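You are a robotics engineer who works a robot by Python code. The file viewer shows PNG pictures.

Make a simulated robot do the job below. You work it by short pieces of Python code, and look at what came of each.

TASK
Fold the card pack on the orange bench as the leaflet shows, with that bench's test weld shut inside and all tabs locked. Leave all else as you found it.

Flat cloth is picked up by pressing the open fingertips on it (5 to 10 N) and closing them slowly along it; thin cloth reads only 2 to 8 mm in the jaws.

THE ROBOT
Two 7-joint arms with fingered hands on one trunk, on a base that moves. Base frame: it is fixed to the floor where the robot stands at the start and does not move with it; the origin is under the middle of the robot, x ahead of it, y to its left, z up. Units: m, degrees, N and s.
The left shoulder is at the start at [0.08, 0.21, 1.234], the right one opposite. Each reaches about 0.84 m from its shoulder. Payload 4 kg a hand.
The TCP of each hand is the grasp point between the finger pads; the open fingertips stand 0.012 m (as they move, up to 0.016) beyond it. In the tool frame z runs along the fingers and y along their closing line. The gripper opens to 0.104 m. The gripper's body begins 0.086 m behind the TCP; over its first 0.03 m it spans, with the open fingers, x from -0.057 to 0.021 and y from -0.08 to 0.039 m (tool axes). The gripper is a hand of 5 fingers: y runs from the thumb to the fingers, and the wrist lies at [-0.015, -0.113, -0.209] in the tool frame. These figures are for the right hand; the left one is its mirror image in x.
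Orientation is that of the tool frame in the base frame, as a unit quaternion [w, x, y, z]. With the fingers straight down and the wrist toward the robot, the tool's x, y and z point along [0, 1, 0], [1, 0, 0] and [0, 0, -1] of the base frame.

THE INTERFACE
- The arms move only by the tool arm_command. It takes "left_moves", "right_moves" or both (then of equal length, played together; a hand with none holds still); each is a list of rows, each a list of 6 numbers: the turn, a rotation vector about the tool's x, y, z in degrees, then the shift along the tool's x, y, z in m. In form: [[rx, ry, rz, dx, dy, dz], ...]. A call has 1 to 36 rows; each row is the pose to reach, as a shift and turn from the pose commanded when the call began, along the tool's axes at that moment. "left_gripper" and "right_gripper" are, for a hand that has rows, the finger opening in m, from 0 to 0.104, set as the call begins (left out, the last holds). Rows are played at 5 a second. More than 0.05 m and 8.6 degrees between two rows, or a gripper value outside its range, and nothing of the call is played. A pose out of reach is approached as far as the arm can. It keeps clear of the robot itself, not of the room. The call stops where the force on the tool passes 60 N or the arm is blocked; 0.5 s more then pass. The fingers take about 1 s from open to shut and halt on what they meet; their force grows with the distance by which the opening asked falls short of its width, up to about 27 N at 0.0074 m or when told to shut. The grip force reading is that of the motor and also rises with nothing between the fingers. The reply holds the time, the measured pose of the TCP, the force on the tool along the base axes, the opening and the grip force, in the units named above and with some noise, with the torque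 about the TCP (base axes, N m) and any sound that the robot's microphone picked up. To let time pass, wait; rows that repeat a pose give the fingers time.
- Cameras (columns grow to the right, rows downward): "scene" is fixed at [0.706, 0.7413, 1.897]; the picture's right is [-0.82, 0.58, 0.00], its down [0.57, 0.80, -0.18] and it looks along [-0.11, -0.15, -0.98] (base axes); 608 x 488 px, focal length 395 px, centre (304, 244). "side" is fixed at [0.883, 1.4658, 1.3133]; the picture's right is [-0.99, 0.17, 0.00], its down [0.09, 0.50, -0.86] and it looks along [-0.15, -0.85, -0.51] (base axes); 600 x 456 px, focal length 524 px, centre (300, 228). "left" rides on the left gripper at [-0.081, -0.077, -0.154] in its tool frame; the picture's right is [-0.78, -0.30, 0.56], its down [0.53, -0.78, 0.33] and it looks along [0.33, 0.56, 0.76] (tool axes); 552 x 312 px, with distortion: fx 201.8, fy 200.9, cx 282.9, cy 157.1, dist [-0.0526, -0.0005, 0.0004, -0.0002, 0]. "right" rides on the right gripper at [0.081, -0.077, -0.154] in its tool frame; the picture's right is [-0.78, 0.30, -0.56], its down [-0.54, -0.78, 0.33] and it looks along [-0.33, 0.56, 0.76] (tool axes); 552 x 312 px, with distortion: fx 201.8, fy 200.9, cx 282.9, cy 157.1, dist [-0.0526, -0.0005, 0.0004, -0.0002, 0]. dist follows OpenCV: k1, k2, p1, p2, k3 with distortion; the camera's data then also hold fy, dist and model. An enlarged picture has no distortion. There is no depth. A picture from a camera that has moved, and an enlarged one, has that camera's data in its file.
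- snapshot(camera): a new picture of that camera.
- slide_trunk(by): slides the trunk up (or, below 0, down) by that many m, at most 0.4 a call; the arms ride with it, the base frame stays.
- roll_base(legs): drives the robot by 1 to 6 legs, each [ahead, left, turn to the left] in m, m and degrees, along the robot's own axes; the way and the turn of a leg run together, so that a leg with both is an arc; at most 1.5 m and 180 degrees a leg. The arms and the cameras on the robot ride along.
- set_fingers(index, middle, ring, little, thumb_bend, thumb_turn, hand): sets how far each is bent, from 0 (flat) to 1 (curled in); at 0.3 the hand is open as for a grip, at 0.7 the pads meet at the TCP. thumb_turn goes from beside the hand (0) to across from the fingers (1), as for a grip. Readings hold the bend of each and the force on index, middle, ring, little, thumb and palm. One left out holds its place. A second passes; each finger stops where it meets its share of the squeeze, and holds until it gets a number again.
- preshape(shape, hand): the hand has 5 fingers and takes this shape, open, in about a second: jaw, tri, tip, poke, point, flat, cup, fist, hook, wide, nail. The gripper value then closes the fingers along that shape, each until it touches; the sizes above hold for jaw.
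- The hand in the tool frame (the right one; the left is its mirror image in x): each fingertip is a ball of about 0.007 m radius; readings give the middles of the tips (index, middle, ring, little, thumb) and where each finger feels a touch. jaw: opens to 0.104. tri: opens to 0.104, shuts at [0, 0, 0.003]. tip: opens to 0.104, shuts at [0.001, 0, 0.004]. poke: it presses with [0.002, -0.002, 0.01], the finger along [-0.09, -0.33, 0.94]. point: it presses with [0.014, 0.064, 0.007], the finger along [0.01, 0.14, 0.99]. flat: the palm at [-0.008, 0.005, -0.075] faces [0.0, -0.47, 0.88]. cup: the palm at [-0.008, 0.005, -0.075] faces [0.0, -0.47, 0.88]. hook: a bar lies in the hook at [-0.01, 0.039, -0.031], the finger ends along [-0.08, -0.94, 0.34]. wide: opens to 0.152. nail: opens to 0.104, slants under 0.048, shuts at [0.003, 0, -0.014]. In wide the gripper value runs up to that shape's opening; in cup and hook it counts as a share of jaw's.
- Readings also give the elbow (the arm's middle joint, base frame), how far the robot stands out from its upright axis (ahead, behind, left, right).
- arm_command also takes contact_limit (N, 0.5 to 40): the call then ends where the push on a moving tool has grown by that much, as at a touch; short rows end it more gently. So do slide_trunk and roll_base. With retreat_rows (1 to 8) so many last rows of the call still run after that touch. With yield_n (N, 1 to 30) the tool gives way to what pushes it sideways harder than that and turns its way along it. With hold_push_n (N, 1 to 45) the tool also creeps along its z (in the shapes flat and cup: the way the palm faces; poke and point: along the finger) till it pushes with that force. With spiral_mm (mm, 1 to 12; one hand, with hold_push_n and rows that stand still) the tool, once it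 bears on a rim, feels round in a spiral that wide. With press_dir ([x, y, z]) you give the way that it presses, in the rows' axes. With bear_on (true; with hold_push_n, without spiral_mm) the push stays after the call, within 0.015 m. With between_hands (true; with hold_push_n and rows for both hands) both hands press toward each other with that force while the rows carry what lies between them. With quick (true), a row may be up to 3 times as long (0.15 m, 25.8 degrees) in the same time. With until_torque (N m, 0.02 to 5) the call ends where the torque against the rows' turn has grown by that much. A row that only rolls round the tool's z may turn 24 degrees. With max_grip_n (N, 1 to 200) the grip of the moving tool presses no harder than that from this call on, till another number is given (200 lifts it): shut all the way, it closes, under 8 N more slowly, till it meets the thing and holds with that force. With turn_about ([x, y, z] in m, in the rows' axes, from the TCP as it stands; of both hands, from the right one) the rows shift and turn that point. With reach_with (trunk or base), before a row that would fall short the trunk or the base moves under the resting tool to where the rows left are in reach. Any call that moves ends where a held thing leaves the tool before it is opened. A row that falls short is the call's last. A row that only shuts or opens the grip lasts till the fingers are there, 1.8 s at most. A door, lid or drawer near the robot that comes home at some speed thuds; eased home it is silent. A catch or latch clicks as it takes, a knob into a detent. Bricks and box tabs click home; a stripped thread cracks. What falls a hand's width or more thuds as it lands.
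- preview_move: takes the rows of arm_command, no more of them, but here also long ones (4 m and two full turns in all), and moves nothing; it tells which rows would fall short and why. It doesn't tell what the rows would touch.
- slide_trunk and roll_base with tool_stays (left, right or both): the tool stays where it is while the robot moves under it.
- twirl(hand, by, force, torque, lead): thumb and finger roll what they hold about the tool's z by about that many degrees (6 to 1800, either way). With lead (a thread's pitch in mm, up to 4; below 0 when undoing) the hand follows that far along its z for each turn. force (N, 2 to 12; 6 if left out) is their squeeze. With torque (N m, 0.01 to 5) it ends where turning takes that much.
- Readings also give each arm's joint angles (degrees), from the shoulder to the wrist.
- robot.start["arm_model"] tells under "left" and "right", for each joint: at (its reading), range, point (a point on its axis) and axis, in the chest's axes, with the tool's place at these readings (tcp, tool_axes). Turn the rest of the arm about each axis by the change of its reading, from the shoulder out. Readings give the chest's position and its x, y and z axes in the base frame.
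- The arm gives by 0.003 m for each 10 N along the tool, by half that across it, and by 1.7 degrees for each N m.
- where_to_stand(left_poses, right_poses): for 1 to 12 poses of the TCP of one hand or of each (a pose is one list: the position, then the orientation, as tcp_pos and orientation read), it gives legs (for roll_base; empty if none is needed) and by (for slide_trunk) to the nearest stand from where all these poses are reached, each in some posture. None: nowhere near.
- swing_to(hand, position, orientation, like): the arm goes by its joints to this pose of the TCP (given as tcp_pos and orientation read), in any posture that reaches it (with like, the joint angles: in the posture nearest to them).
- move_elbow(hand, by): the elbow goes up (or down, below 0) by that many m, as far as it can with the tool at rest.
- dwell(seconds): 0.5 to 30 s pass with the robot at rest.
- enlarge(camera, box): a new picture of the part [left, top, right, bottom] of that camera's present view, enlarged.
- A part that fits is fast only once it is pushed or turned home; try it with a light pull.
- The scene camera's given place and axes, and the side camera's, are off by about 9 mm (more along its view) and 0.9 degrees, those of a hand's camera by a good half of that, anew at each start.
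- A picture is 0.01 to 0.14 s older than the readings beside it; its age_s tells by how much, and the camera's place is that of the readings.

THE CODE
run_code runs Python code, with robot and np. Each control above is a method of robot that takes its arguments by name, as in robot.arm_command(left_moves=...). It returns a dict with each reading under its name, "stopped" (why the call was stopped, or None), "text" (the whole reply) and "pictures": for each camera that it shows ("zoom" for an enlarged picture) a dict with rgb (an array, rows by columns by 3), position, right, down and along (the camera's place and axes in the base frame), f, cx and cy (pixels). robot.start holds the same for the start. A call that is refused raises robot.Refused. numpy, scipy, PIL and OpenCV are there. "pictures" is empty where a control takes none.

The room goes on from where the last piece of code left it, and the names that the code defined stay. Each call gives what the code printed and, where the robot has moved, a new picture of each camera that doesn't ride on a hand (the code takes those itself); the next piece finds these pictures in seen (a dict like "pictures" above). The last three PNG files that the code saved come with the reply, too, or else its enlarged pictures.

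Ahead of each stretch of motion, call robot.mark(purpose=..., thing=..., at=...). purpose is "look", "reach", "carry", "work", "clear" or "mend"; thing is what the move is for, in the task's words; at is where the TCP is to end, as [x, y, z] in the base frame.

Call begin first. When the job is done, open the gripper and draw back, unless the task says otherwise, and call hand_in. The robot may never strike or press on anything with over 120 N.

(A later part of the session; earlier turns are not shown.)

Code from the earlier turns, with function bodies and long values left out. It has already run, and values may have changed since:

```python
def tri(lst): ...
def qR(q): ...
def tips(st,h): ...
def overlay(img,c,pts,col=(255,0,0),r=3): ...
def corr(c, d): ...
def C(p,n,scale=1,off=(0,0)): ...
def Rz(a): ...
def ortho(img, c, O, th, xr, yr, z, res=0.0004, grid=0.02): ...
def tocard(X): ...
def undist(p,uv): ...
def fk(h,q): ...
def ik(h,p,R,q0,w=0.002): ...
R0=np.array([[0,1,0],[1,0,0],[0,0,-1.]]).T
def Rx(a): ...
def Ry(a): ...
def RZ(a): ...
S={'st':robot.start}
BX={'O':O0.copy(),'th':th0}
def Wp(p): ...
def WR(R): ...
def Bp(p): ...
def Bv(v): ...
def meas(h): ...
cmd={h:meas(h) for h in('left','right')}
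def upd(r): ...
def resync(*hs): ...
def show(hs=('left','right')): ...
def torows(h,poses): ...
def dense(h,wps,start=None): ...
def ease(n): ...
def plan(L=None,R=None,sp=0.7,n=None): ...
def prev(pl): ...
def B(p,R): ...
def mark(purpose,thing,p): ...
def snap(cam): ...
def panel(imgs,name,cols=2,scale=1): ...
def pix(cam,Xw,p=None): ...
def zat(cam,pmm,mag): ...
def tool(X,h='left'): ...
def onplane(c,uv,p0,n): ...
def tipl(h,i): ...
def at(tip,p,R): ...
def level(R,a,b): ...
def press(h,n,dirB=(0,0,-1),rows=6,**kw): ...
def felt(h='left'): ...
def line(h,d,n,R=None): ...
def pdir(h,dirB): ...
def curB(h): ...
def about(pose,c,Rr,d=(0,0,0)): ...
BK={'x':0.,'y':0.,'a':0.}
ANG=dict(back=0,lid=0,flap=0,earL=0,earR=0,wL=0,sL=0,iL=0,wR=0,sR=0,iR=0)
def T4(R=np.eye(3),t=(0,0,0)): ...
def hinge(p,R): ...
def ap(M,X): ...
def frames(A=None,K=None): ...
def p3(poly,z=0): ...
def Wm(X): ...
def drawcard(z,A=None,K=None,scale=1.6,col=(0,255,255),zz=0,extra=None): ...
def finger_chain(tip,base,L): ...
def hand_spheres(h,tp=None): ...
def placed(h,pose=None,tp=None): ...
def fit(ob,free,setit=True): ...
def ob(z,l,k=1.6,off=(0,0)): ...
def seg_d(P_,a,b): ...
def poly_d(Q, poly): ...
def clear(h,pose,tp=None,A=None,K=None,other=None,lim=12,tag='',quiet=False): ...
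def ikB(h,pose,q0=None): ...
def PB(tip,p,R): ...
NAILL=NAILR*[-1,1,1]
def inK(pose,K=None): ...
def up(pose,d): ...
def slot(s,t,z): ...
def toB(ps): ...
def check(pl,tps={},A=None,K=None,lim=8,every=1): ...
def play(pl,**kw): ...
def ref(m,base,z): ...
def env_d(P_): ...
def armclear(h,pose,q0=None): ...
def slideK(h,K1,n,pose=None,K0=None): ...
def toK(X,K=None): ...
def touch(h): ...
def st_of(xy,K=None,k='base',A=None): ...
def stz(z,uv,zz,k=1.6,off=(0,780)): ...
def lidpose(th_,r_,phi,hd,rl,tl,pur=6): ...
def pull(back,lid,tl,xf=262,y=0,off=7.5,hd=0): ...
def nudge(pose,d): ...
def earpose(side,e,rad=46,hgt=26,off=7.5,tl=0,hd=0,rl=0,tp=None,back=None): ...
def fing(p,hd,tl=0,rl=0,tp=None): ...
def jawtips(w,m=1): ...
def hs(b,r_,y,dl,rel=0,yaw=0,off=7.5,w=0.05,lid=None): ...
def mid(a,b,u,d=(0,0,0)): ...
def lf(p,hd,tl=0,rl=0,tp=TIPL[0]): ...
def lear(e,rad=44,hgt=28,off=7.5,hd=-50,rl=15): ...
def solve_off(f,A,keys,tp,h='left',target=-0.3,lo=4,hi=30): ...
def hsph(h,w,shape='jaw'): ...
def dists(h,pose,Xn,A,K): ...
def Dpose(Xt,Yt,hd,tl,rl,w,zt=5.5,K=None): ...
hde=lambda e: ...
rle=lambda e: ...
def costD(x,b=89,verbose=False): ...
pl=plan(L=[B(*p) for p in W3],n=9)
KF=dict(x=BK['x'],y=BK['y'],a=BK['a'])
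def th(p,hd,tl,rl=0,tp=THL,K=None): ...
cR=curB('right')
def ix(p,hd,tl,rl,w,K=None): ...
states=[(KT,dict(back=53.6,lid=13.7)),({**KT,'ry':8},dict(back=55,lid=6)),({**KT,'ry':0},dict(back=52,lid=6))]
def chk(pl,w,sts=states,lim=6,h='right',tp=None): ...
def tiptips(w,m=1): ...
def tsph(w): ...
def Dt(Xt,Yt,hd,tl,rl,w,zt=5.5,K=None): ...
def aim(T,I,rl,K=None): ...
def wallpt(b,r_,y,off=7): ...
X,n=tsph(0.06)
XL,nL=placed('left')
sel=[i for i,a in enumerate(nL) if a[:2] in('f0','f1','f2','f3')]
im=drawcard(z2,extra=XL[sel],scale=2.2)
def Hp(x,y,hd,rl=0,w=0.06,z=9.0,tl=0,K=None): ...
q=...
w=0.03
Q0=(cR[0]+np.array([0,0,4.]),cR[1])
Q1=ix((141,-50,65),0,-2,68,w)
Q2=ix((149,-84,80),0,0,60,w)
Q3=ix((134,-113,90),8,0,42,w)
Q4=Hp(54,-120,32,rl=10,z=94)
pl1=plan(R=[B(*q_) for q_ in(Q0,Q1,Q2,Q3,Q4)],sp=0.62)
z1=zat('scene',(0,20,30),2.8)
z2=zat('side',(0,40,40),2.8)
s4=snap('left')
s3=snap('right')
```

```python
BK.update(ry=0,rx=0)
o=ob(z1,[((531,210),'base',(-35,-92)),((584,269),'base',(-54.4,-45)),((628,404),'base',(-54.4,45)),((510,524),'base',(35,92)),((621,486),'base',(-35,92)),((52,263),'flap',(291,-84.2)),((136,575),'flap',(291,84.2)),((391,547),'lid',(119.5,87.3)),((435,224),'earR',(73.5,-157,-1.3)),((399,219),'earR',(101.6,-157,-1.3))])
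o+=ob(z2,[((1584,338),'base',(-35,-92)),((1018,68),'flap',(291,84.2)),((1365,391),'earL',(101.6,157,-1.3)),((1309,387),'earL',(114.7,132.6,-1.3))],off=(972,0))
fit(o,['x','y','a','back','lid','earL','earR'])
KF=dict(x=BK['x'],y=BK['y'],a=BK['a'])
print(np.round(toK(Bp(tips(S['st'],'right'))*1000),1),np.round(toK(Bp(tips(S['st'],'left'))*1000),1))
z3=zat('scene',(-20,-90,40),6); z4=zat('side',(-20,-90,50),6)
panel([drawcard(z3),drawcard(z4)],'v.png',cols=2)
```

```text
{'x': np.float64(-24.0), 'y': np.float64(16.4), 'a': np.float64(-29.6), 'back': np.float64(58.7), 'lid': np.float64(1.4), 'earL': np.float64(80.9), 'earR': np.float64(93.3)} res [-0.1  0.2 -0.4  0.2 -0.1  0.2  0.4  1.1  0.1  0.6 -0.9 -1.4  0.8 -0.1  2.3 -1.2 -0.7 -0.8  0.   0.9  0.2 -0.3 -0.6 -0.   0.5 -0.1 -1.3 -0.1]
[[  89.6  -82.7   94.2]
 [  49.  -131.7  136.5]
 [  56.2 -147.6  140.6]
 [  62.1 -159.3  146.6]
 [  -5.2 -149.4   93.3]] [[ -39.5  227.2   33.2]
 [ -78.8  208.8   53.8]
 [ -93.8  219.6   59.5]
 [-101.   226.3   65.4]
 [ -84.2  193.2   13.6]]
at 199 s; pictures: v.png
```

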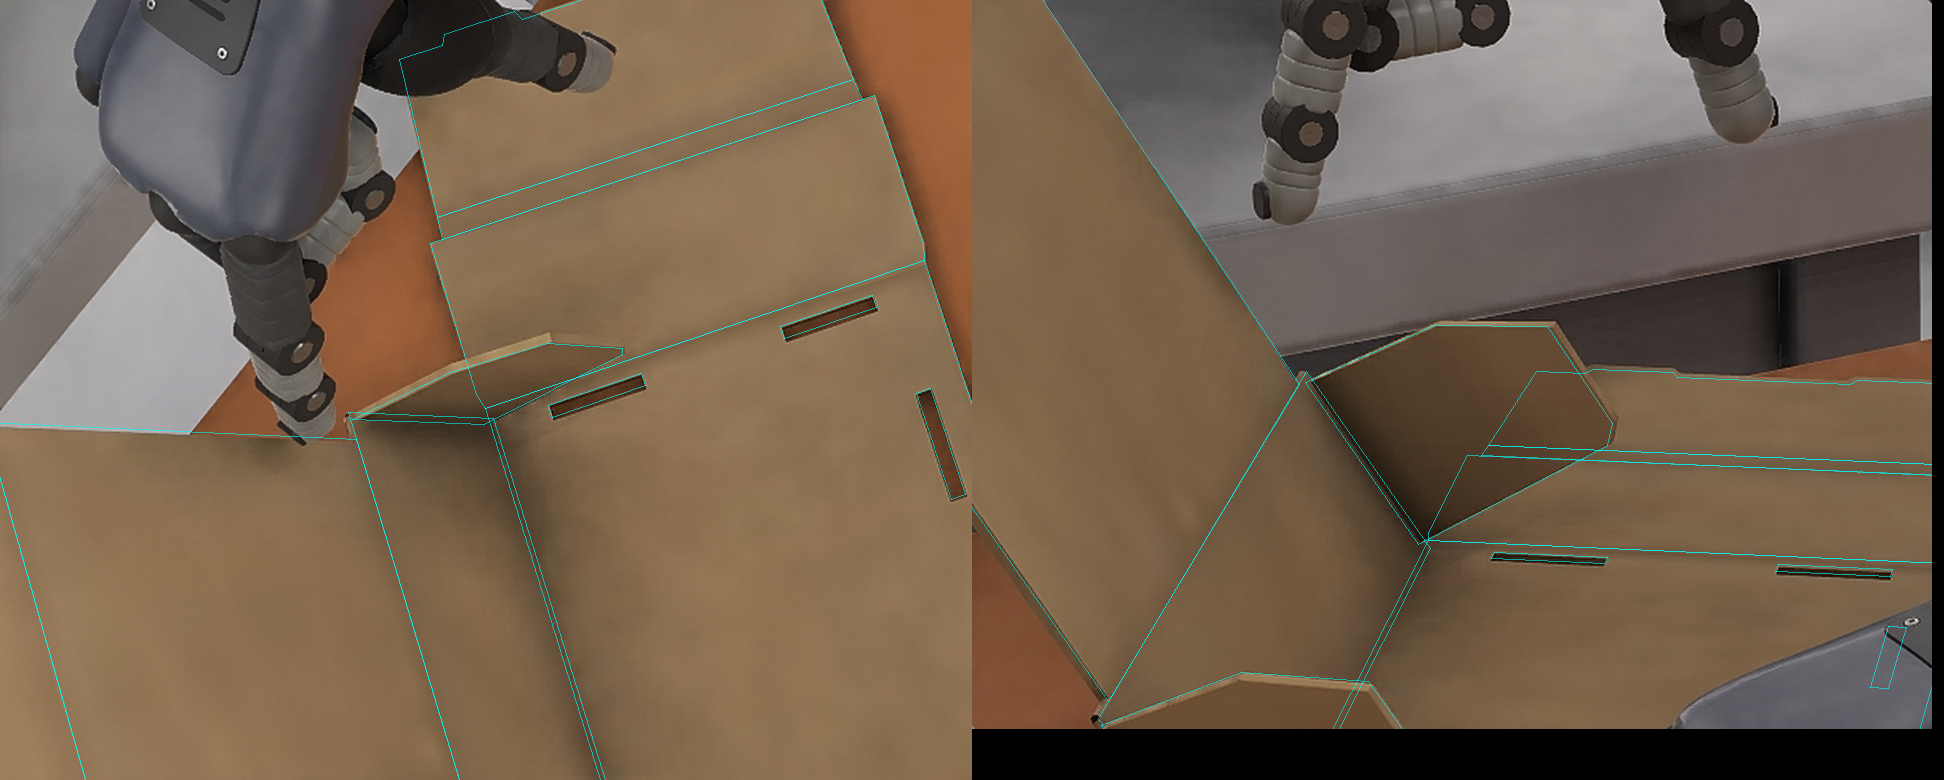

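```python
resync('right')
def tipst(u): # u = tilt of the base
    return {**KF,'px':66.5,'ry':u},dict(back=58.7-5*min(1,u/2+0.0),lid=0)
def lidin(u,r_=82,y=-70,off=7.5):
    K_,A_=tipst(u); M=frames(A_,K_)['lid']; return ap(M,(66.5+r_,y,off))
def rpose(pB,hd=35,rl=10,w=0.06): return PB(tiptips(w)[0]*1000,pB,RZ(KF['a']+hd)@Rx(rl)@R0)
w=0.07
WR=[rpose(lidin(0,off=10),w=w),rpose(lidin(2),w=w),rpose(lidin(6.5),w=w),rpose(lidin(11),w=w)]
for u,p in zip((0,2,6.5,11),WR):
    K_,A_=tipst(u); clear('right',p,tiptips(w),A=A_,K=K_,lim=10,tag=str(u)); 
print(armclear('right',WR[-1]))
K_,A_=tipst(11); clear('left',None,A=A_,K=K_,lim=12)
pl=plan(R=[B(*p) for p in WR],n=11); check({'right':pl['right'][:3]},{'right':tiptips(0.09)},lim=8)
```

```text
0 {'lid:f0tip': 3.0, 'lid:f0': 7.3}
2 {'lid:f0tip': 0.5, 'lid:f0': 6.8}
6.5 {'lid:f0tip': 0.5, 'lid:f0': 7.9}
11 {'lid:f0tip': 0.5, 'lid:f0': 9.1}
Traceback (most recent call last):
  File "code100", line 11, in <module>
    print(armclear('right',WR[-1]))
          ~~~~~~~~^^^^^^^^^^^^^^^^
  File "code34", line 7, in armclear
    q,e,el,wr=ikB(h,pose,q0); P_=el+np.linspace(0,1,16)[:,None]*(wr-el); o=env_d(P_); rad=np.r_[50,45,np.full(12,36),42,45]
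              ~~~^^^^^^^^^^^
  File "code28", line 45, in ikB
    s=S['st']; Rc=np.array(s['chest axes']).T; pw,Rw=B(*pose)
                                                     ~^^^^^^^
  File "code14", line 47, in B
    def B(p,R): return (Wp(np.array(p,float)/1000),WR(R))
                                                   ~~^^^
TypeError: 'list' object is not callable
at 199 s; pictures: none, as the robot has not moved
```

```python
wpR=WR
def WR(R): return Rz(BX['th'])@R
print(np.abs(B(*curB('right'))[1]-cmd['right'][1]).max())
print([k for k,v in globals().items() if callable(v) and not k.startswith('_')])
print(armclear('right',wpR[-1]))
K_,A_=tipst(11); clear('left',None,A=A_,K=K_,lim=12)
pl=plan(R=[B(*p) for p in wpR],n=11); check({'right':pl['right'][:3]},{'right':tiptips(0.09)},lim=8)
```

```text
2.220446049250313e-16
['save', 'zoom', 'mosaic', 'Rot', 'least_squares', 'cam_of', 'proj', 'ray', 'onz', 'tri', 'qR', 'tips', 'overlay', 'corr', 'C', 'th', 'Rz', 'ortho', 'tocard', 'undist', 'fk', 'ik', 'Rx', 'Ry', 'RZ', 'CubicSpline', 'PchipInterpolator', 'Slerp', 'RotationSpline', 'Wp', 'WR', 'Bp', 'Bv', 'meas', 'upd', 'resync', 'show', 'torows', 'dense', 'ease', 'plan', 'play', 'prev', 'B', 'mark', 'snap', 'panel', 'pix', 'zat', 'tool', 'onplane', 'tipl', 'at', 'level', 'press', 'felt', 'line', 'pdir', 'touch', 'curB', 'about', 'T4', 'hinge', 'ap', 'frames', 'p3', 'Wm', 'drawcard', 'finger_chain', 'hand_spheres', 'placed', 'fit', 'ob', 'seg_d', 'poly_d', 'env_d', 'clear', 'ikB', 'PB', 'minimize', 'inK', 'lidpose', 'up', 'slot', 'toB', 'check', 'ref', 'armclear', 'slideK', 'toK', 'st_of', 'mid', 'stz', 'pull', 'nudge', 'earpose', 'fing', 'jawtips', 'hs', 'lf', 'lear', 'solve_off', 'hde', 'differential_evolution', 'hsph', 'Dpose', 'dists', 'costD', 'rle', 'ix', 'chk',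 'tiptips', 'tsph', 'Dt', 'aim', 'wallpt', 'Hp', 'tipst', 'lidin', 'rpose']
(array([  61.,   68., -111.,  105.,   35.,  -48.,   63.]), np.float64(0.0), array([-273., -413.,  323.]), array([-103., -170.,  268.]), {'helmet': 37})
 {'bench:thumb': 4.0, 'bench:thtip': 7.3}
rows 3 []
at 199 s; pictures: none, as the robot has not moved
```

```python
mark('mend','card pack (rock it so the left side wall lifts)',B(*wpR[-1])[0])
play(pl,right_gripper=0.07); show(); touch('right')
K_,A_=tipst(11); BK.update(K_); ANG.update(A_)
z1=zat('scene',(0,40,30),2.8); z2=zat('side',(0,100,40),3); s4=snap('left'); s3=snap('right')
panel([drawcard(z1),drawcard(z2)],'v.png',cols=2); panel([s3,s4],'w.png',scale=1.7)
```

```text
t 201.7 stopped: None | sound: None
left tcp(mm) [ 31.7 230.7  10.4] err [0.3 1.4 0.3] ang 0.4 F [-0.3 -0.8 -0.3] w 0.0439 ff [0.0, 0.0, 0.0, 0.1, 0.0, 0.1]
   tips [[53.8, 233.6, 33.1], [10.6, 236.9, 53.7], [2.9, 253.8, 59.4], [-0.1, 263.1, 65.3], [-1.8, 226.1, 13.5]]
   q [-44.2, -7.6, 31.6, 99.4, -21.8, -40.5, 31.7] elbow [-0.439  0.297  0.134]
right tcp(mm) [   4.5 -107.    63.7] err [-0.4  1.8 -0.8] ang 0.2 F [1.3 0.1 0.2] w 0.0694 ff [0.0, 0.1, 0.0, 0.0, 0.1, 0.1]
   tips [[45.7, -101.2, 60.1], [2.2, -124.3, 108.0], [1.2, -141.9, 113.6], [-0.0, -154.6, 116.6], [-38.5, -110.1, 59.8]]
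   q [61.3, 67.3, -110.2, 105.8, 35.4, -48.1, 61.7] elbow [-0.274 -0.411  0.319]
   right_torque: [-0.01, 0.01, -0.01]
   right_fingertips: [[0.0011, 0.0416, 0.0039], [-0.009, -0.0039, -0.0466], [-0.0252, -0.0066, -0.0552], [-0.037, -0.0091, -0.0603], [0.0005, -0.0431, 0.0039]]
at 202 s; pictures: scene, side, v.png, w.png
```

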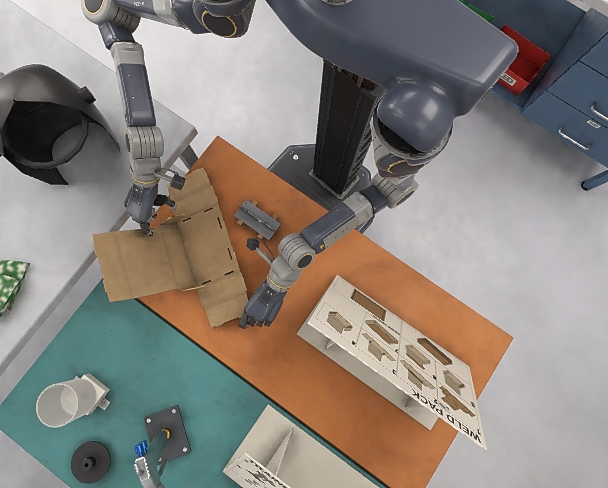

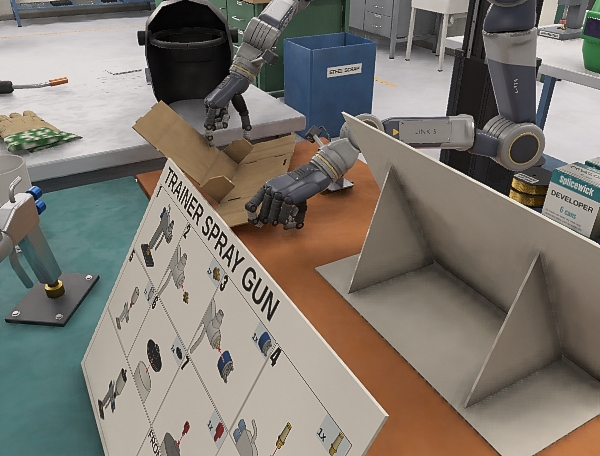

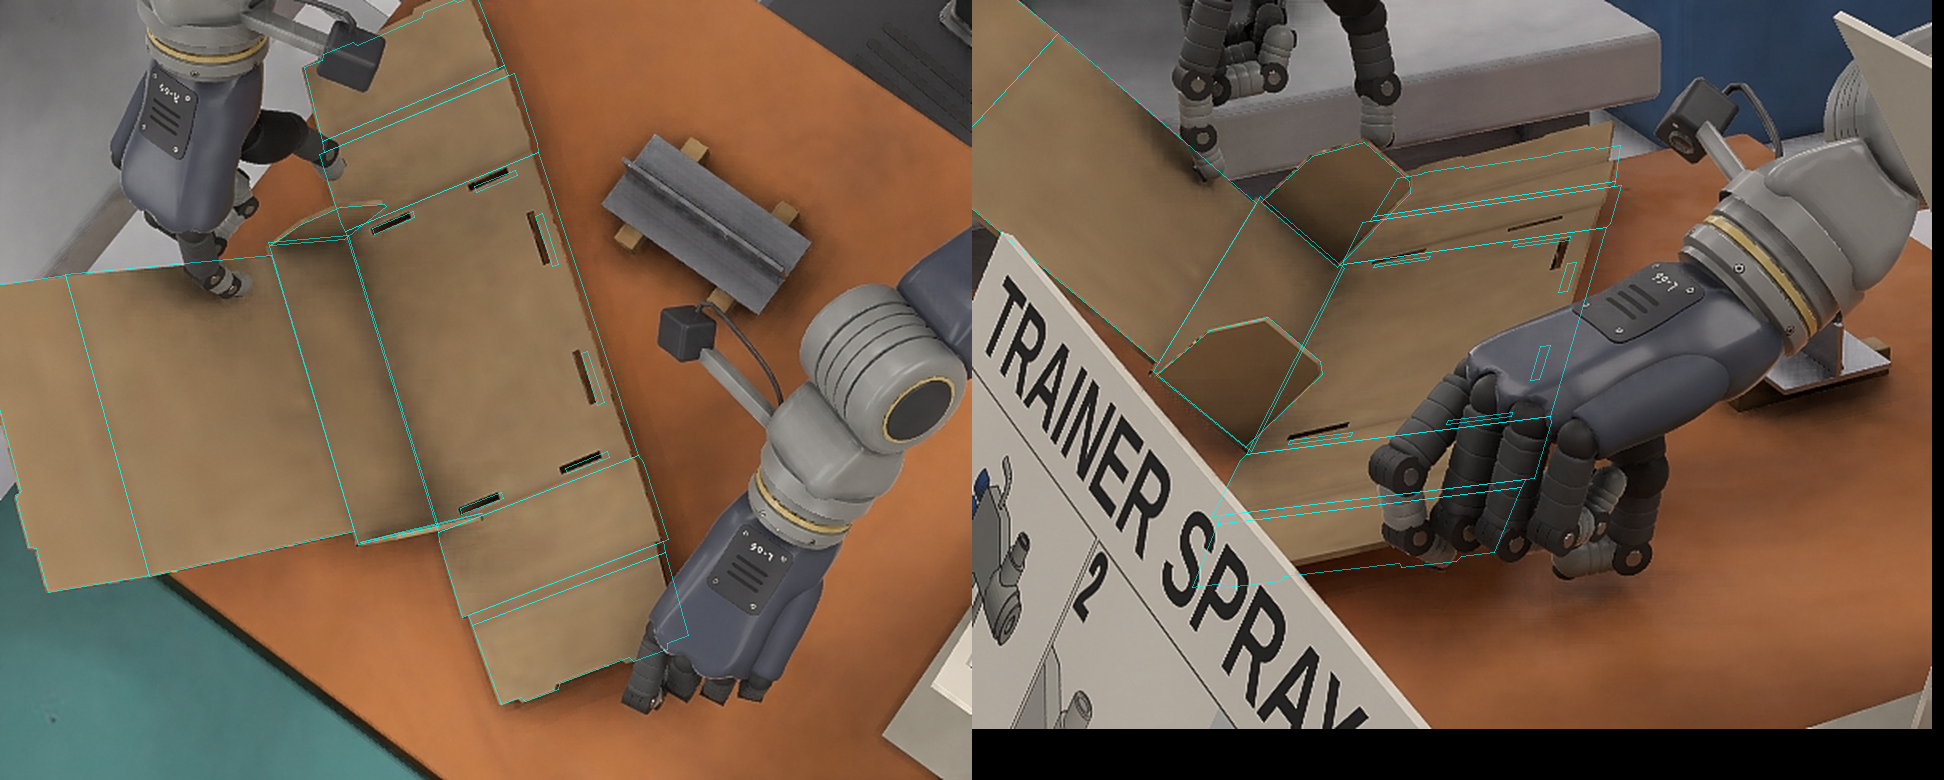

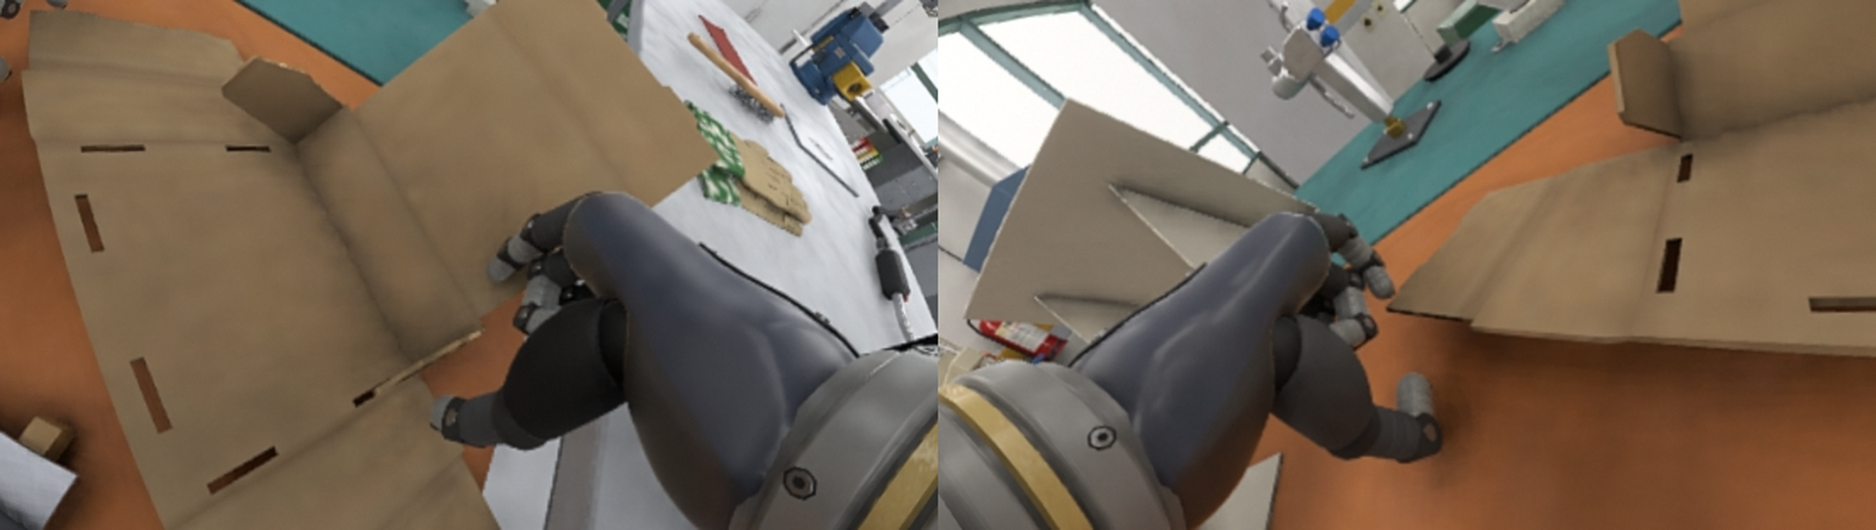

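```python
o=ob(z1,[((392,223),'base',(35,-92)),((488,179),'base',(-35,-92)),((539,238),'base',(-54.4,-45)),((584,376),'base',(-54.4,45)),((479,503),'base',(35,92)),((581,462),'base',(-35,92)),((48,592),'flap',(291,84.2)),((352,533),'lid',(119.5,87.3))])
o+=ob(z2,[((1318,431),'base',(35,92)),((1535,224),'base',(-35,-92)),((1559,255),'base',(-54.4,-45)),((1266,318),'earL',(101.6,157,-1.3))],off=(972,0))
fit(o,['x','y','a','ry','back','lid'])
KF=dict(x=BK['x'],y=BK['y'],a=BK['a'])
clear('left',None,lim=12); clear('right',None,lim=8)
for u in(13,11,9.5):
  for hd,y,x in((30,195,-52),(26,197,-50)):
    P_=th((x,y,11),hd,20); clear('left',P_,NAILL,K={**KF,'px':66.5,'ry':u},lim=9,tag=f'{u} {hd} '+str(np.round(toK(P_[0]+P_[1]@NAILL[0]*1000,KF))))
```

```text
{'x': np.float64(-23.9), 'y': np.float64(16.2), 'a': np.float64(-29.5), 'ry': np.float64(16.4), 'back': np.float64(58.7), 'lid': np.float64(0.9)} res [-0.9 -0.4 -0.2 -0.2 -0.3 -0.4  0.2  0.4 -0.   0.4 -0.5  0.3  0.   0.1  1.2 -0.9 -0.2  0.7  0.1  0.1  0.8 -0.1 -0.5  0.4]
 {'bench:thumb': 3.9, 'bench:thtip': 7.2, 'iL:f0tip': 8.5, 'iL:f1': 8.9}
 {'lid:f0tip': 2.0}
13 30 [ -3. 224.  32.] {'bench:thumb': 2.3, 'iL:thumb': 3.8, 'bench:thtip': 5.2, 'iL:thtip': 6.0}
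13 26 [  1. 222.  32.] {'bench:thumb': 2.3, 'iL:thumb': 2.9, 'bench:thtip': 5.2, 'iL:thtip': 5.6}
11 30 [ -3. 224.  32.] {'iL:thtip': 1.9, 'bench:thumb': 2.3, 'iL:thumb': 3.4, 'bench:thtip': 5.2}
11 26 [  1. 222.  32.] {'iL:thtip': 1.5, 'bench:thumb': 2.3, 'iL:thumb': 2.5, 'bench:thtip': 5.2}
9.5 30 [ -3. 224.  32.] {'iL:thtip': -1.3, 'bench:thumb': 2.3, 'iL:thumb': 3.6, 'bench:thtip': 5.2}
9.5 26 [  1. 222.  32.] {'iL:thtip': -1.6, 'bench:thumb': 2.3, 'iL:thumb': 2.7, 'bench:thtip': 5.2}
at 202 s; pictures: none, as the robot has not moved
```

```python
TR=tiptips(0.07); TR[1:4]=[[-0.009,-0.0039,-0.0466],[-0.0252,-0.0066,-0.0552],[-0.037,-0.0091,-0.0603]]
KN=np.array([-26,11,-36.5])
def earcl(P_,b,K_):
    c=clear('right',P_,TR,A=dict(back=b),K=K_,lim=15,quiet=True); return {k:v for k,v in c.items() if not k.startswith('bench')}
for hd in(45,55):
  for rl in(0,-5,5):
    R_=RZ(hd)@Rx(rl)@R0; zt=6.5-(R_@(TR[0]+TR[4])*500)[2]
    for xk in np.arange(0,40,1.):
        p=np.array([xk,-94,0])-R_@KN; p[2]=zt; P_=inK((p,R_),KF); c=earcl(P_,87,KF)
        if c.get('earR:f2',9)<=-0.5: break
    print(hd,rl,xk,np.round(p),c,np.round(toK(P_[0]+TR[[0,4]]*1000@P_[1].T,KF)).tolist())
```

```text
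45 0 4.0 [-22. -83.  10.] {'base:thtip': 9.0, 'base:f0tip': -0.9, 'base:f0': 14.5, 'earR:f2': -0.5, 'earR:f1': 9.8, 'earR:f3': 3.3, 'wR:thtip': -0.4} [[8.0, -54.0, 6.0], [-53.0, -114.0, 7.0]]
45 -5 9.0 [-15. -86.  10.] {'base:thtip': 11.3, 'base:f0tip': -0.9, 'base:f0': 14.3, 'earR:f2': -0.5, 'earR:f1': 6.1, 'earR:f1tip': 14.7, 'earR:f3': 4.2, 'wR:thtip': -0.4} [[15.0, -56.0, 6.0], [-45.0, -116.0, 7.0]]
45 5 0.0 [-28. -81.  10.] {'base:thtip': 6.9, 'base:f0tip': -0.9, 'base:f0': 14.7, 'earR:f2': -0.9, 'earR:f1': 13.1, 'earR:f3': 1.8, 'wR:thtip': -0.4} [[1.0, -51.0, 6.0], [-59.0, -111.0, 7.0]]
55 0 7.0 [-21. -88.  10.] {'base:f0tip': -0.9, 'base:f0': 14.5, 'earR:f2': -0.6, 'earR:f1': 8.1, 'earR:f3': 1.2, 'wR:thtip': -0.4} [[3.0, -54.0, 6.0], [-45.0, -123.0, 7.0]]
55 -5 12.0 [-13. -90.  10.] {'base:f0tip': -0.9, 'base:f0': 14.3, 'earR:f2': -0.8, 'earR:f1': 4.3, 'earR:f1tip': 12.6, 'earR:f3': 2.5, 'wR:thtip': -0.4} [[11.0, -56.0, 6.0], [-37.0, -125.0, 7.0]]
55 5 2.0 [-28. -86.  10.] {'base:f0tip': -0.9, 'base:f0': 14.7, 'earR:f2': -0.7, 'earR:f1': 12.4, 'earR:f3': -0.2, 'wR:thtip': -0.4} [[-4.0, -52.0, 6.0], [-53.0, -121.0, 7.0]]
at 202 s; pictures: none, as the robot has not moved
```

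```python
for hd in(42,50):
  for rl in(-9,-12,-15):
    R_=RZ(hd)@Rx(rl)@R0; zt=6.5-(R_@(TR[0]+TR[4])*500)[2]
    for xk in np.arange(0,40,1.):
        p=np.array([xk,-94,0])-R_@KN; p[2]=zt; P_=inK((p,R_),KF); c=earcl(P_,87,KF)
        if c.get('earR:f2',9)<=-0.5: break
    print(hd,rl,xk,np.round(p),c,np.round(toK(P_[0]+TR[[0,4]]*1000@P_[1].T,KF)).tolist(),armclear('right',P_))
```

```text
42 -9 10.0 [-12. -87.  10.] {'base:thtip': 10.7, 'base:f0tip': -0.9, 'base:f0': 14.0, 'earR:f2': -0.6, 'earR:f1': 5.3, 'earR:f1tip': 14.0, 'earR:f3': 6.2, 'wR:thtip': -0.4} [[20.0, -59.0, 6.0], [-43.0, -116.0, 7.0]] (array([  47.,   55., -122.,  111.,    6.,  -74.,   73.]), np.float64(0.0), array([-234., -354.,  265.]), array([-191.,  -60.,  219.]), {})
42 -12 12.0 [ -8. -88.  10.] {'base:thtip': 12.3, 'base:f0tip': -0.9, 'base:f0': 13.7, 'earR:f2': -0.5, 'earR:f1': 4.2, 'earR:f1tip': 12.5, 'earR:f3': 7.0, 'wR:thtip': -0.4} [[24.0, -61.0, 6.0], [-40.0, -117.0, 7.0]] (array([  45.,   55., -122.,  110.,    6.,  -77.,   73.]), np.float64(0.0), array([-224., -347.,  267.]), array([-191.,  -53.,  218.]), {})
42 -15 14.0 [ -5. -90.  10.] {'base:thtip': 13.9, 'base:f0tip': -0.9, 'base:f0': 13.4, 'earR:f2': -0.5, 'earR:f1': 2.8, 'earR:f1tip': 11.0, 'earR:f3': 7.9, 'wR:thtip': -0.4} [[27.0, -62.0, 6.0], [-36.0, -119.0, 7.0]] (array([  42.,   56., -122.,  109.,    6.,  -80.,   74.]), np.float64(0.0), array([-215., -340.,  269.]), array([-192.,  -45.,  216.]), {'helmet': 35})
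50 -9 14.0 [ -8. -90.  10.] {'base:f0tip': -0.9, 'base:f0': 14.0, 'earR:f2': -0.5, 'earR:f1': 3.4, 'earR:f1tip': 11.3, 'earR:f3': 4.5, 'wR:thtip': -0.4} [[19.0, -58.0, 6.0], [-36.0, -123.0, 7.0]] (array([  51.,   58., -124.,  112.,    7.,  -65.,   66.]), np.float64(0.0), array([-242., -370.,  278.]), array([-188.,  -80.,  219.]), {})
50 -12 16.0 [ -5. -91.  10.] {'base:f0tip': -0.9, 'base:f0': 13.7, 'earR:f2': -0.5, 'earR:f1': 1.6, 'earR:f1tip': 9.9, 'earR:f3': 5.9, 'wR:thtip': -0.4} [[23.0, -59.0, 6.0], [-32.0, -124.0, 7.0]] (array([  49.,   58., -124.,  111.,    6.,  -69.,   67.]), np.float64(0.0), array([-233., -364.,  279.]), array([-189.,  -73.,  218.]), {})
50 -15 18.0 [ -1. -92.  10.] {'base:f0tip': -0.9, 'base:f0': 13.4, 'earR:f2': -0.6, 'earR:f1': -0.1, 'earR:f1tip': 8.6, 'earR:f3': 7.3, 'wR:thtip': -0.4} [[27.0, -61.0, 6.0], [-28.0, -126.0, 7.0]] (array([  46.,   58., -124.,  111.,    5.,  -72.,   67.]), np.float64(0.0), array([-225., -358.,  280.]), array([-191.,  -66.,  216.]), {})
at 202 s; pictures: none, as the robot has not moved
```

```python
RH=RZ(48)@Rx(-10)@R0; ztH=6.5-(RH@(TR[0]+TR[4])*500)[2]
pH=np.array([13.5,-94,0])-RH@KN; pH[2]=ztH; knF=pH+RH@KN; HBk=np.array([66.5,0,-1.35])
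def hold(bw,dz=0,dx=0):   # bw = angle of the back wall to the bench
    kn=HBk+Ry(87-bw)@(knF-HBk); return inK((kn-RH@KN+[dx,0,dz],RH),KF)
for bw,u in((48.7,10),(58.7,0),(70,0),(80,0),(87,0)):
    print(bw,np.round(toK(hold(bw)[0],KF)),earcl(hold(bw),bw+u,{**KF,'px':66.5,'ry':u}))
cR=curB('right')
def rot_back(p,d): c=ap(frames(None,KF)['base'],HBk); Rr=RZ(KF['a'])@Ry(-d)@RZ(-KF['a']); t=p[0]+p[1]@TR[0]*1000; return (p[0]+c+Rr@(t-c)-t,p[1])
R1=rot_back(cR,4); R2=rot_back(cR,9); R3=mid(R2,hold(48.7,12),0.5,(0,0,6)); R4=hold(48.7,10)
EN1=th((-50,196,11),28,20)
plL=plan(L=[B(*EN1)],n=6)['left']; plR=plan(R=[B(*p) for p in(R2,R3,R4)],n=11)['right']
plR=[cmd['right']]*1+[B(*mid(cR,R1,u)) for u in(0.3,0.6,0.85,1)]+[B(*mid(R1,R2,0.5))]
T=dense('right',[B(*p) for p in(R2,R3,R4)],start=plR[-1]); plR+=[(T[1](x),T[2](x).as_matrix()) for x in np.clip([0.08,0.2,0.35,0.52,0.7,0.85,0.95,1],0,1)]
pl={'left':plL+[plL[-1]]*(len(plR)-len(plL)),'right':plR}
tl_=[16.4,15.2,14,13,12.4,10.5]+[10]*8
check(pl,{'left':NAILL,'right':TR},K=lambda i:{**KF,'px':66.5,'ry':tl_[i]},lim=8); prev(pl)
```

```text
48.7 [ 35. -89.  32.] {'back:f0tip': 13.1, 'earR:f2': 2.1, 'earR:f1': -5.0, 'earR:f1tip': 2.0, 'earR:f2tip': 12.4, 'wR:thtip': 10.5}
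58.7 [ 23. -89.  29.] {'earR:f2': 1.6, 'earR:f1': -3.0, 'earR:f1tip': 4.4, 'earR:f3': 13.4, 'earR:f2tip': 14.3}
70 [  9. -89.  23.] {'base:f0tip': 12.3, 'earR:f2': 0.9, 'earR:f1': -0.4, 'earR:f1tip': 7.3, 'earR:f3': 10.3, 'wR:thtip': 12.8}
80 [ -1. -89.  16.] {'base:f0tip': 5.2, 'earR:f2': 0.3, 'earR:f1': 2.0, 'earR:f1tip': 9.8, 'earR:f3': 7.4, 'wR:thtip': 5.7}
87 [ -8. -89.  10.] {'base:f0tip': -0.9, 'base:f0': 13.9, 'earR:f2': -0.1, 'earR:f1': 3.6, 'earR:f1tip': 11.6, 'earR:f3': 5.2, 'wR:thtip': -0.4}
rows 14 [('l iL:thtip', (-0.6, 6)), ('r lid:f0tip', (0.8, 4)), ('r earR:f1', (1.8, 13)), ('l iL:thumb', (2.0, 5)), ('l bench:thumb', (2.3, 5)), ('l iL:f1', (3.2, 1)), ('l bench:thtip', (5.2, 5)), ('l iL:f0tip', (6.4, 0))]
every row is in reach
left fingertips at the last pose, as now bent (base frame): [[0.856, 0.655, 0.837], [0.812, 0.655, 0.857], [0.804, 0.67, 0.864], [0.798, 0.68, 0.869], [0.801, 0.642, 0.817]]
right fingertips at the last pose, as now bent (base frame): [[0.841, 0.366, 0.842], [0.803, 0.341, 0.893], [0.808, 0.328, 0.904], [0.812, 0.317, 0.912], [0.77, 0.32, 0.843]]
at 202 s; pictures: scene, side
```

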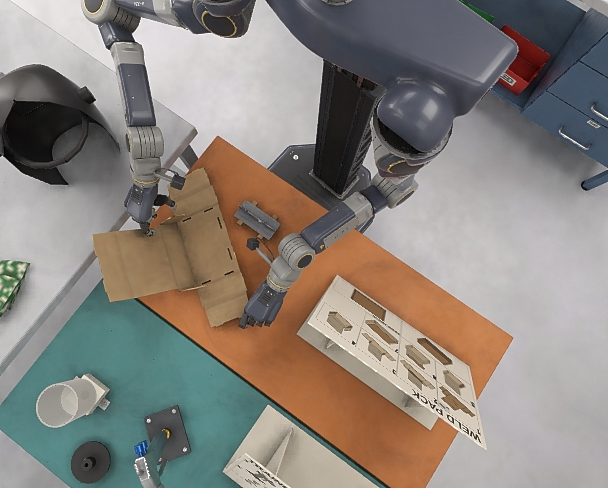

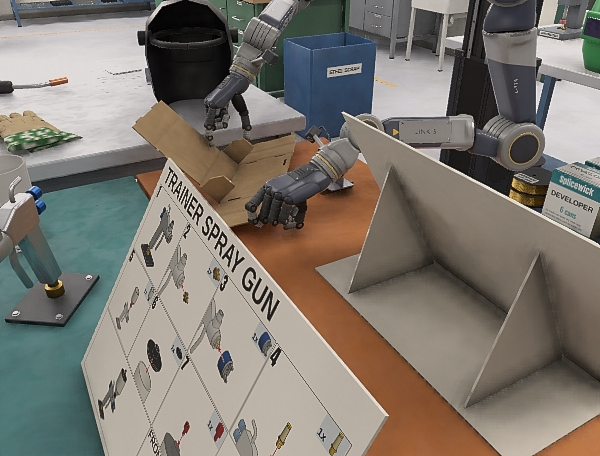

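```python
KN=np.array([-26,8.5,-37.2])
for hd,rl,xk in((55,0,7),(55,-2,8),(50,-2,7),(52,0,5.5)):
    RH=RZ(hd)@Rx(rl)@R0; ztH=6.5-(RH@(TR[0]+TR[4])*500)[2]
    pH=np.array([xk,-94,0])-RH@KN; pH[2]=ztH; knF=pH+RH@KN; print(hd,rl,xk,np.round(pH,1),np.round(pH+TR[[0,4]]*1000@RH.T).tolist())
    for bw,u in((48.7,10),(58.7,0),(70,0),(80,0),(87,0)):
        print('   ',bw,{k:v for k,v in earcl(hold(bw),bw+u,{**KF,'px':66.5,'ry':u}).items() if v<9})
```

```text
55 0 7 [-19.2 -86.    9.9] [[5.0, -52.0, 6.0], [-44.0, -121.0, 7.0]]
    48.7 {'earR:f2': 1.6, 'earR:f1': 2.1, 'earR:f1tip': 8.9}
    58.7 {'earR:f2': 1.5, 'earR:f1': 4.2}
    70 {'earR:f2': 0.7, 'earR:f1': 6.2, 'earR:f3': 6.6}
    80 {'base:f0tip': 6.0, 'earR:f2': 0.0, 'earR:f1': 7.4, 'earR:f3': 3.2, 'wR:thtip': 6.5}
    87 {'base:f0tip': -0.9, 'earR:f2': -0.4, 'earR:f1': 8.3, 'earR:f3': 0.6, 'wR:thtip': -0.4}
55 -2 8 [-17.1 -86.8   9.9] [[7.0, -52.0, 6.0], [-42.0, -122.0, 7.0]]
    48.7 {'earR:f2': 1.9, 'earR:f1': 0.6, 'earR:f1tip': 7.5}
    58.7 {'earR:f2': 1.8, 'earR:f1': 2.9}
    70 {'earR:f2': 1.0, 'earR:f1': 5.2, 'earR:f3': 7.6}
    80 {'base:f0tip': 5.9, 'earR:f2': 0.4, 'earR:f1': 6.6, 'earR:f3': 4.1, 'wR:thtip': 6.4}
    87 {'base:f0tip': -0.9, 'earR:f2': -0.1, 'earR:f1': 7.5, 'earR:f3': 1.6, 'wR:thtip': -0.4}
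50 -2 7 [-17.4 -84.6   9.9] [[10.0, -53.0, 6.0], [-45.0, -118.0, 7.0]]
    48.7 {'earR:f2': 2.3, 'earR:f1': 1.7, 'earR:f1tip': 8.4}
    58.7 {'earR:f2': 2.1, 'earR:f1': 3.8}
    70 {'earR:f2': 1.2, 'earR:f1': 6.0, 'earR:f3': 7.9}
    80 {'base:f0tip': 6.0, 'earR:f2': 0.4, 'earR:f1': 7.1, 'earR:f3': 4.5, 'wR:thtip': 6.5}
    87 {'base:f0tip': -0.9, 'earR:f2': -0.1, 'earR:f1': 7.9, 'earR:f3': 2.0, 'wR:thtip': -0.4}
52 0 5.5 [-20.2 -84.7   9.9] [[6.0, -52.0, 6.0], [-47.0, -119.0, 7.0]]
    48.7 {'earR:f2': 2.2, 'earR:f1': 3.5}
    58.7 {'earR:f2': 2.0, 'earR:f1': 5.6}
    70 {'earR:f2': 1.1, 'earR:f1': 7.2, 'earR:f3': 7.2}
    80 {'base:f0tip': 6.2, 'earR:f2': 0.4, 'earR:f1': 8.3, 'earR:f3': 3.8, 'wR:thtip': 6.7}
    87 {'base:f0tip': -0.9, 'earR:f2': -0.1, 'earR:f3': 1.3, 'wR:thtip': -0.4}
at 202 s; pictures: none, as the robot has not moved
```

```python
RH=RZ(55)@R0; ztH=6.5-(RH@(TR[0]+TR[4])*500)[2]
pH=np.array([7,-94,0])-RH@KN; pH[2]=ztH; knF=pH+RH@KN
R4=hold(48.7,6); R3=mid(R2,R4,0.5,(0,0,9))
plR=[cmd['right']]*1+[B(*mid(cR,R1,u)) for u in(0.3,0.6,0.85,1)]+[B(*mid(R1,R2,0.5))]
T=dense('right',[B(*p) for p in(R2,R3,R4)],start=plR[-1]); plR+=[(T[1](x),T[2](x).as_matrix()) for x in np.clip([0.07,0.18,0.33,0.5,0.67,0.82,0.94,1],0,1)]
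pl={'left':plL+[plL[-1]]*(len(plR)-len(plL)),'right':plR}
check(pl,{'left':NAILL,'right':TR},K=lambda i:{**KF,'px':66.5,'ry':tl_[i]},lim=8)
mark('reach','card pack left side wall',B(*EN1)[0])
play(pl); show(); touch('left'); touch('right')
BK['ry']=10
z1=zat('scene',(0,40,30),2.8); z2=zat('side',(0,60,40),2.8); s4=snap('left'); s3=snap('right')
panel([drawcard(z1),drawcard(z2)],'v.png',cols=2); panel([s3,s4],'w.png',scale=1.7)
```

```text
rows 14 [('l iL:thtip', (-0.6, 6)), ('r lid:f0tip', (0.8, 4)), ('l iL:thumb', (2.0, 5)), ('l bench:thumb', (2.3, 5)), ('l iL:f1', (3.2, 1)), ('l bench:thtip', (5.2, 5)), ('r earR:f1', (5.9, 13)), ('l iL:f0tip', (6.4, 0)), ('r earR:f2', (7.4, 13))]
t 205.0 stopped: None | sound: None
left tcp(mm) [ 63.  210.9   8.9] err [-0.6 -0.5 -0.2] ang 0.3 F [-0.1 -0.2 -0.3] w 0.0439 ff [0.0, 0.0, 0.1, 0.1, 0.0, 0.0]
   tips [[85.3, 210.5, 31.6], [43.0, 219.8, 52.2], [37.7, 237.5, 58.0], [36.0, 247.1, 64.0], [29.3, 211.0, 11.9]]
   q [-42.8, -0.1, 36.5, 93.4, -7.0, -36.6, 8.4] elbow [-0.411  0.267  0.132]
right tcp(mm) [-46.9 -69.2  42.5] err [-1.1  1.2  0.1] ang 0.3 F [ 0.  -0.4 -0.1] w 0.0694 ff [0.0, 0.0, 0.1, 0.1, 0.0, 0.1]
   tips [[-9.8, -50.4, 38.4], [-46.4, -78.9, 89.1], [-41.9, -94.7, 97.7], [-39.1, -106.4, 102.8], [-86.1, -87.1, 38.8]]
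   q [56.1, 68.1, -118.8, 110.8, 26.7, -48.0, 55.7] elbow [-0.252 -0.401  0.328]
   left_torque: [0.0, 0.0, -0.02]
   left_fingertips: [[0.0001, 0.0287, -0.0138], [0.0084, -0.0043, -0.0477], [0.026, -0.0077, -0.055], [0.0356, -0.0074, -0.0613], [-0.0007, -0.0307, -0.0144]]
   right_torque: [-0.02, 0.01, 0.02]
   right_fingertips: [[0.0011, 0.0416, 0.0039], [-0.009, -0.0039, -0.0466], [-0.0252, -0.0066, -0.0552], [-0.037, -0.0091, -0.0603], [0.0005, -0.0431, 0.0039]]
at 205 s; pictures: scene, side, v.png, w.png
```

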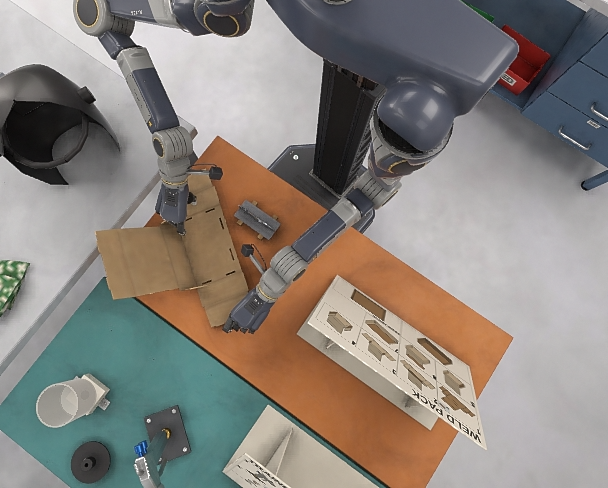

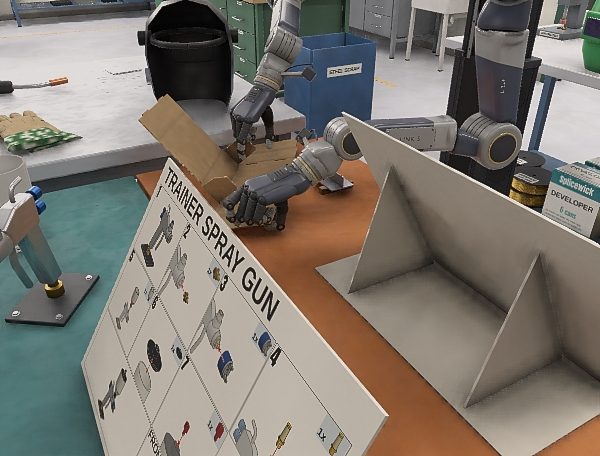

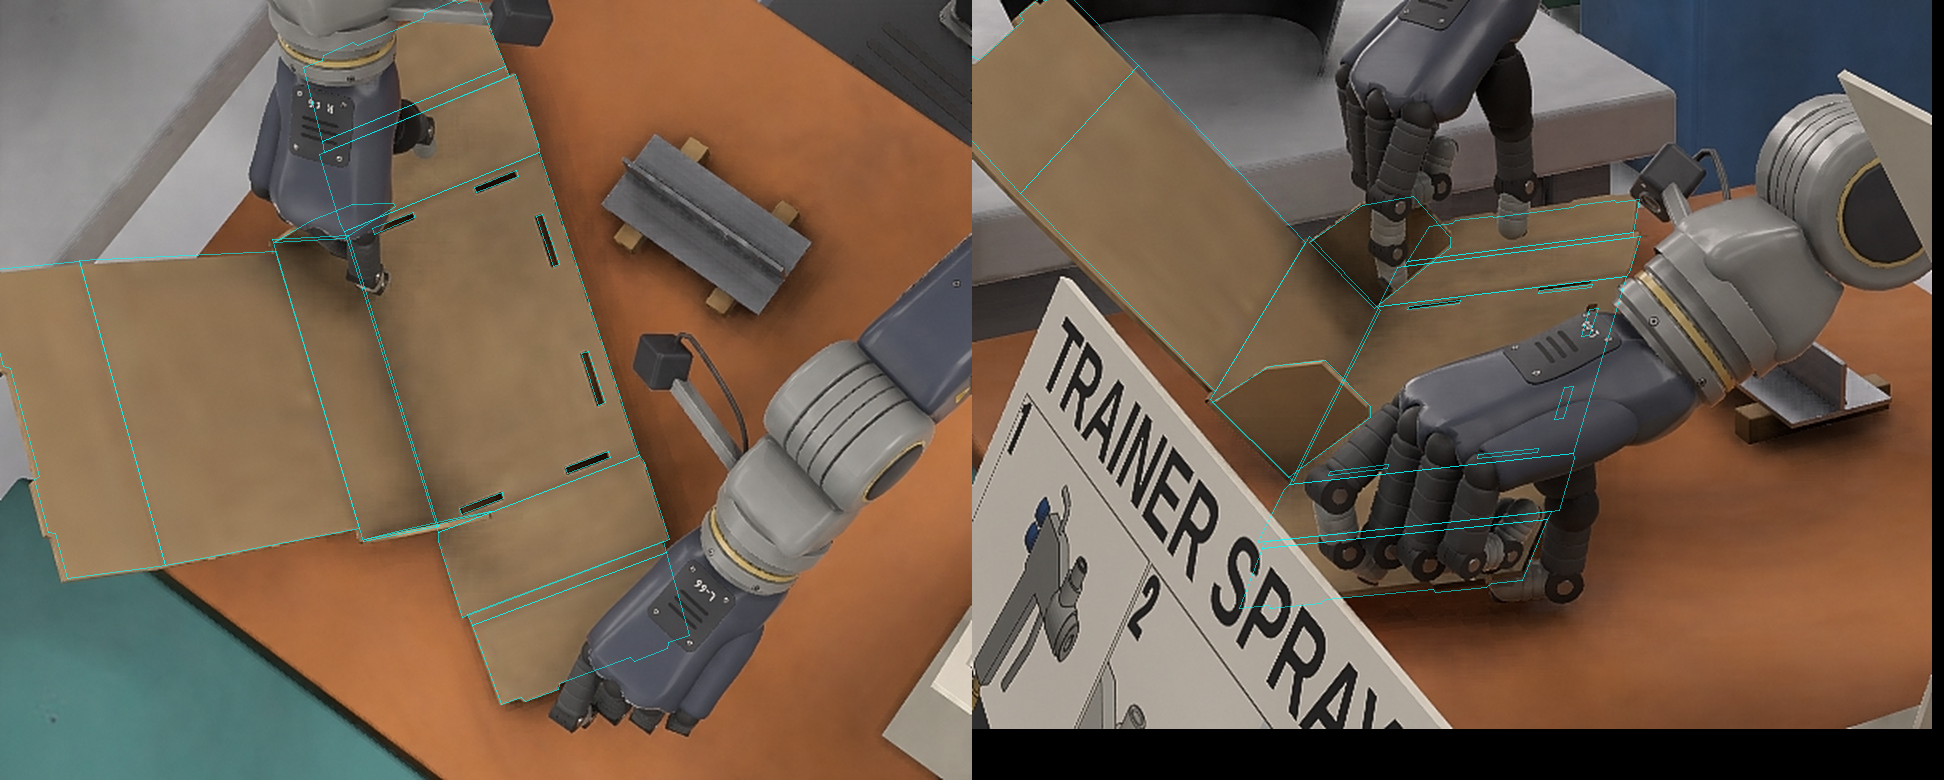

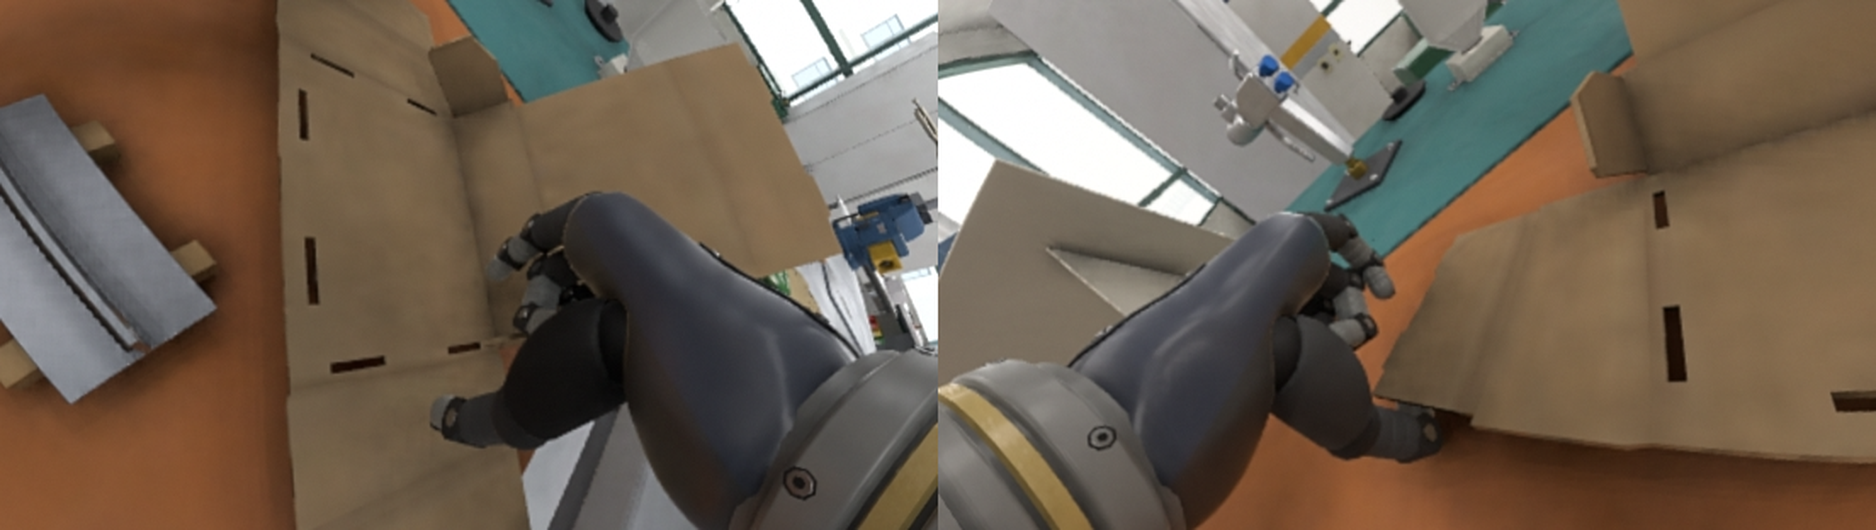

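```python
wp=[hold(48.7,0.5),hold(55,0,-0.5),hold(65,0,-1),hold(75,0,-1),hold(83,0,-0.7),hold(87,0,-0.5)]
pl=plan(R=[B(*p) for p in wp],n=14)
mark('work','card pack back wall',B(*wp[-1])[0])
play(pl); show(); touch('right'); touch('left')
BK['ry']=0; ANG.update(back=86,wL=5,sL=4,iL=4)
z1=zat('scene',(0,20,30),2.8); z2=zat('side',(0,30,70),2.6); s4=snap('left'); s3=snap('right')
panel([drawcard(z1),drawcard(z2)],'v.png',cols=2); panel([s3,s4],'w.png',scale=1.7)
```

```text
t 208.1 stopped: None | sound: None
left tcp(mm) [ 62.9 210.8   8.8] err [-0.7 -0.6 -0.3] ang 0.3 F [ 0.6 -0.4  0.5] w 0.0453 ff [0.0, 0.0, 0.0, 0.0, 0.8, 0.0]
   tips [[85.2, 210.4, 31.5], [42.8, 219.7, 52.1], [37.6, 237.4, 57.9], [35.9, 247.1, 63.9], [29.1, 211.1, 12.2]]
   q [-42.8, 0.0, 36.5, 93.3, -7.0, -36.5, 8.4] elbow [-0.413  0.263  0.128]
right tcp(mm) [-83.8 -47.3  10.7] err [-0.4  1.7  0.8] ang 0.4 F [-0.3 -0.9  5.3] w 0.0696 ff [2.9, 0.1, 0.0, 2.5, 0.1, 0.0]
   tips [[-46.6, -28.6, 6.8], [-83.7, -56.9, 57.3], [-79.2, -72.7, 65.9], [-77.0, -83.7, 73.0], [-123.0, -65.1, 6.7]]
   q [58.4, 58.7, -125.0, 112.3, 13.4, -51.9, 59.9] elbow [-0.273 -0.388  0.286]
   right_torque: [0.04, -0.22, -0.06]
   right_fingertips: [[0.0011, 0.0416, 0.0039], [-0.009, -0.0039, -0.0466], [-0.0252, -0.0066, -0.0552], [-0.0361, -0.0092, -0.0622], [0.0005, -0.0431, 0.0039]]
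   right_touch: [[0.0022, 0.0458, 0.0108], -, -, [-0.0436, 0.0123, -0.0402], -]
   left_torque: [0.0, -0.04, 0.02]
   left_fingertips: [[0.0001, 0.0287, -0.0138], [0.0084, -0.0043, -0.0477], [0.026, -0.0077, -0.055], [0.0356, -0.0074, -0.0613], [-0.0005, -0.0306, -0.0147]]
   left_touch: [-, -, -, -, [-0.0018, -0.0364, -0.0239]]
at 208 s; pictures: scene, side, v.png, w.png
```

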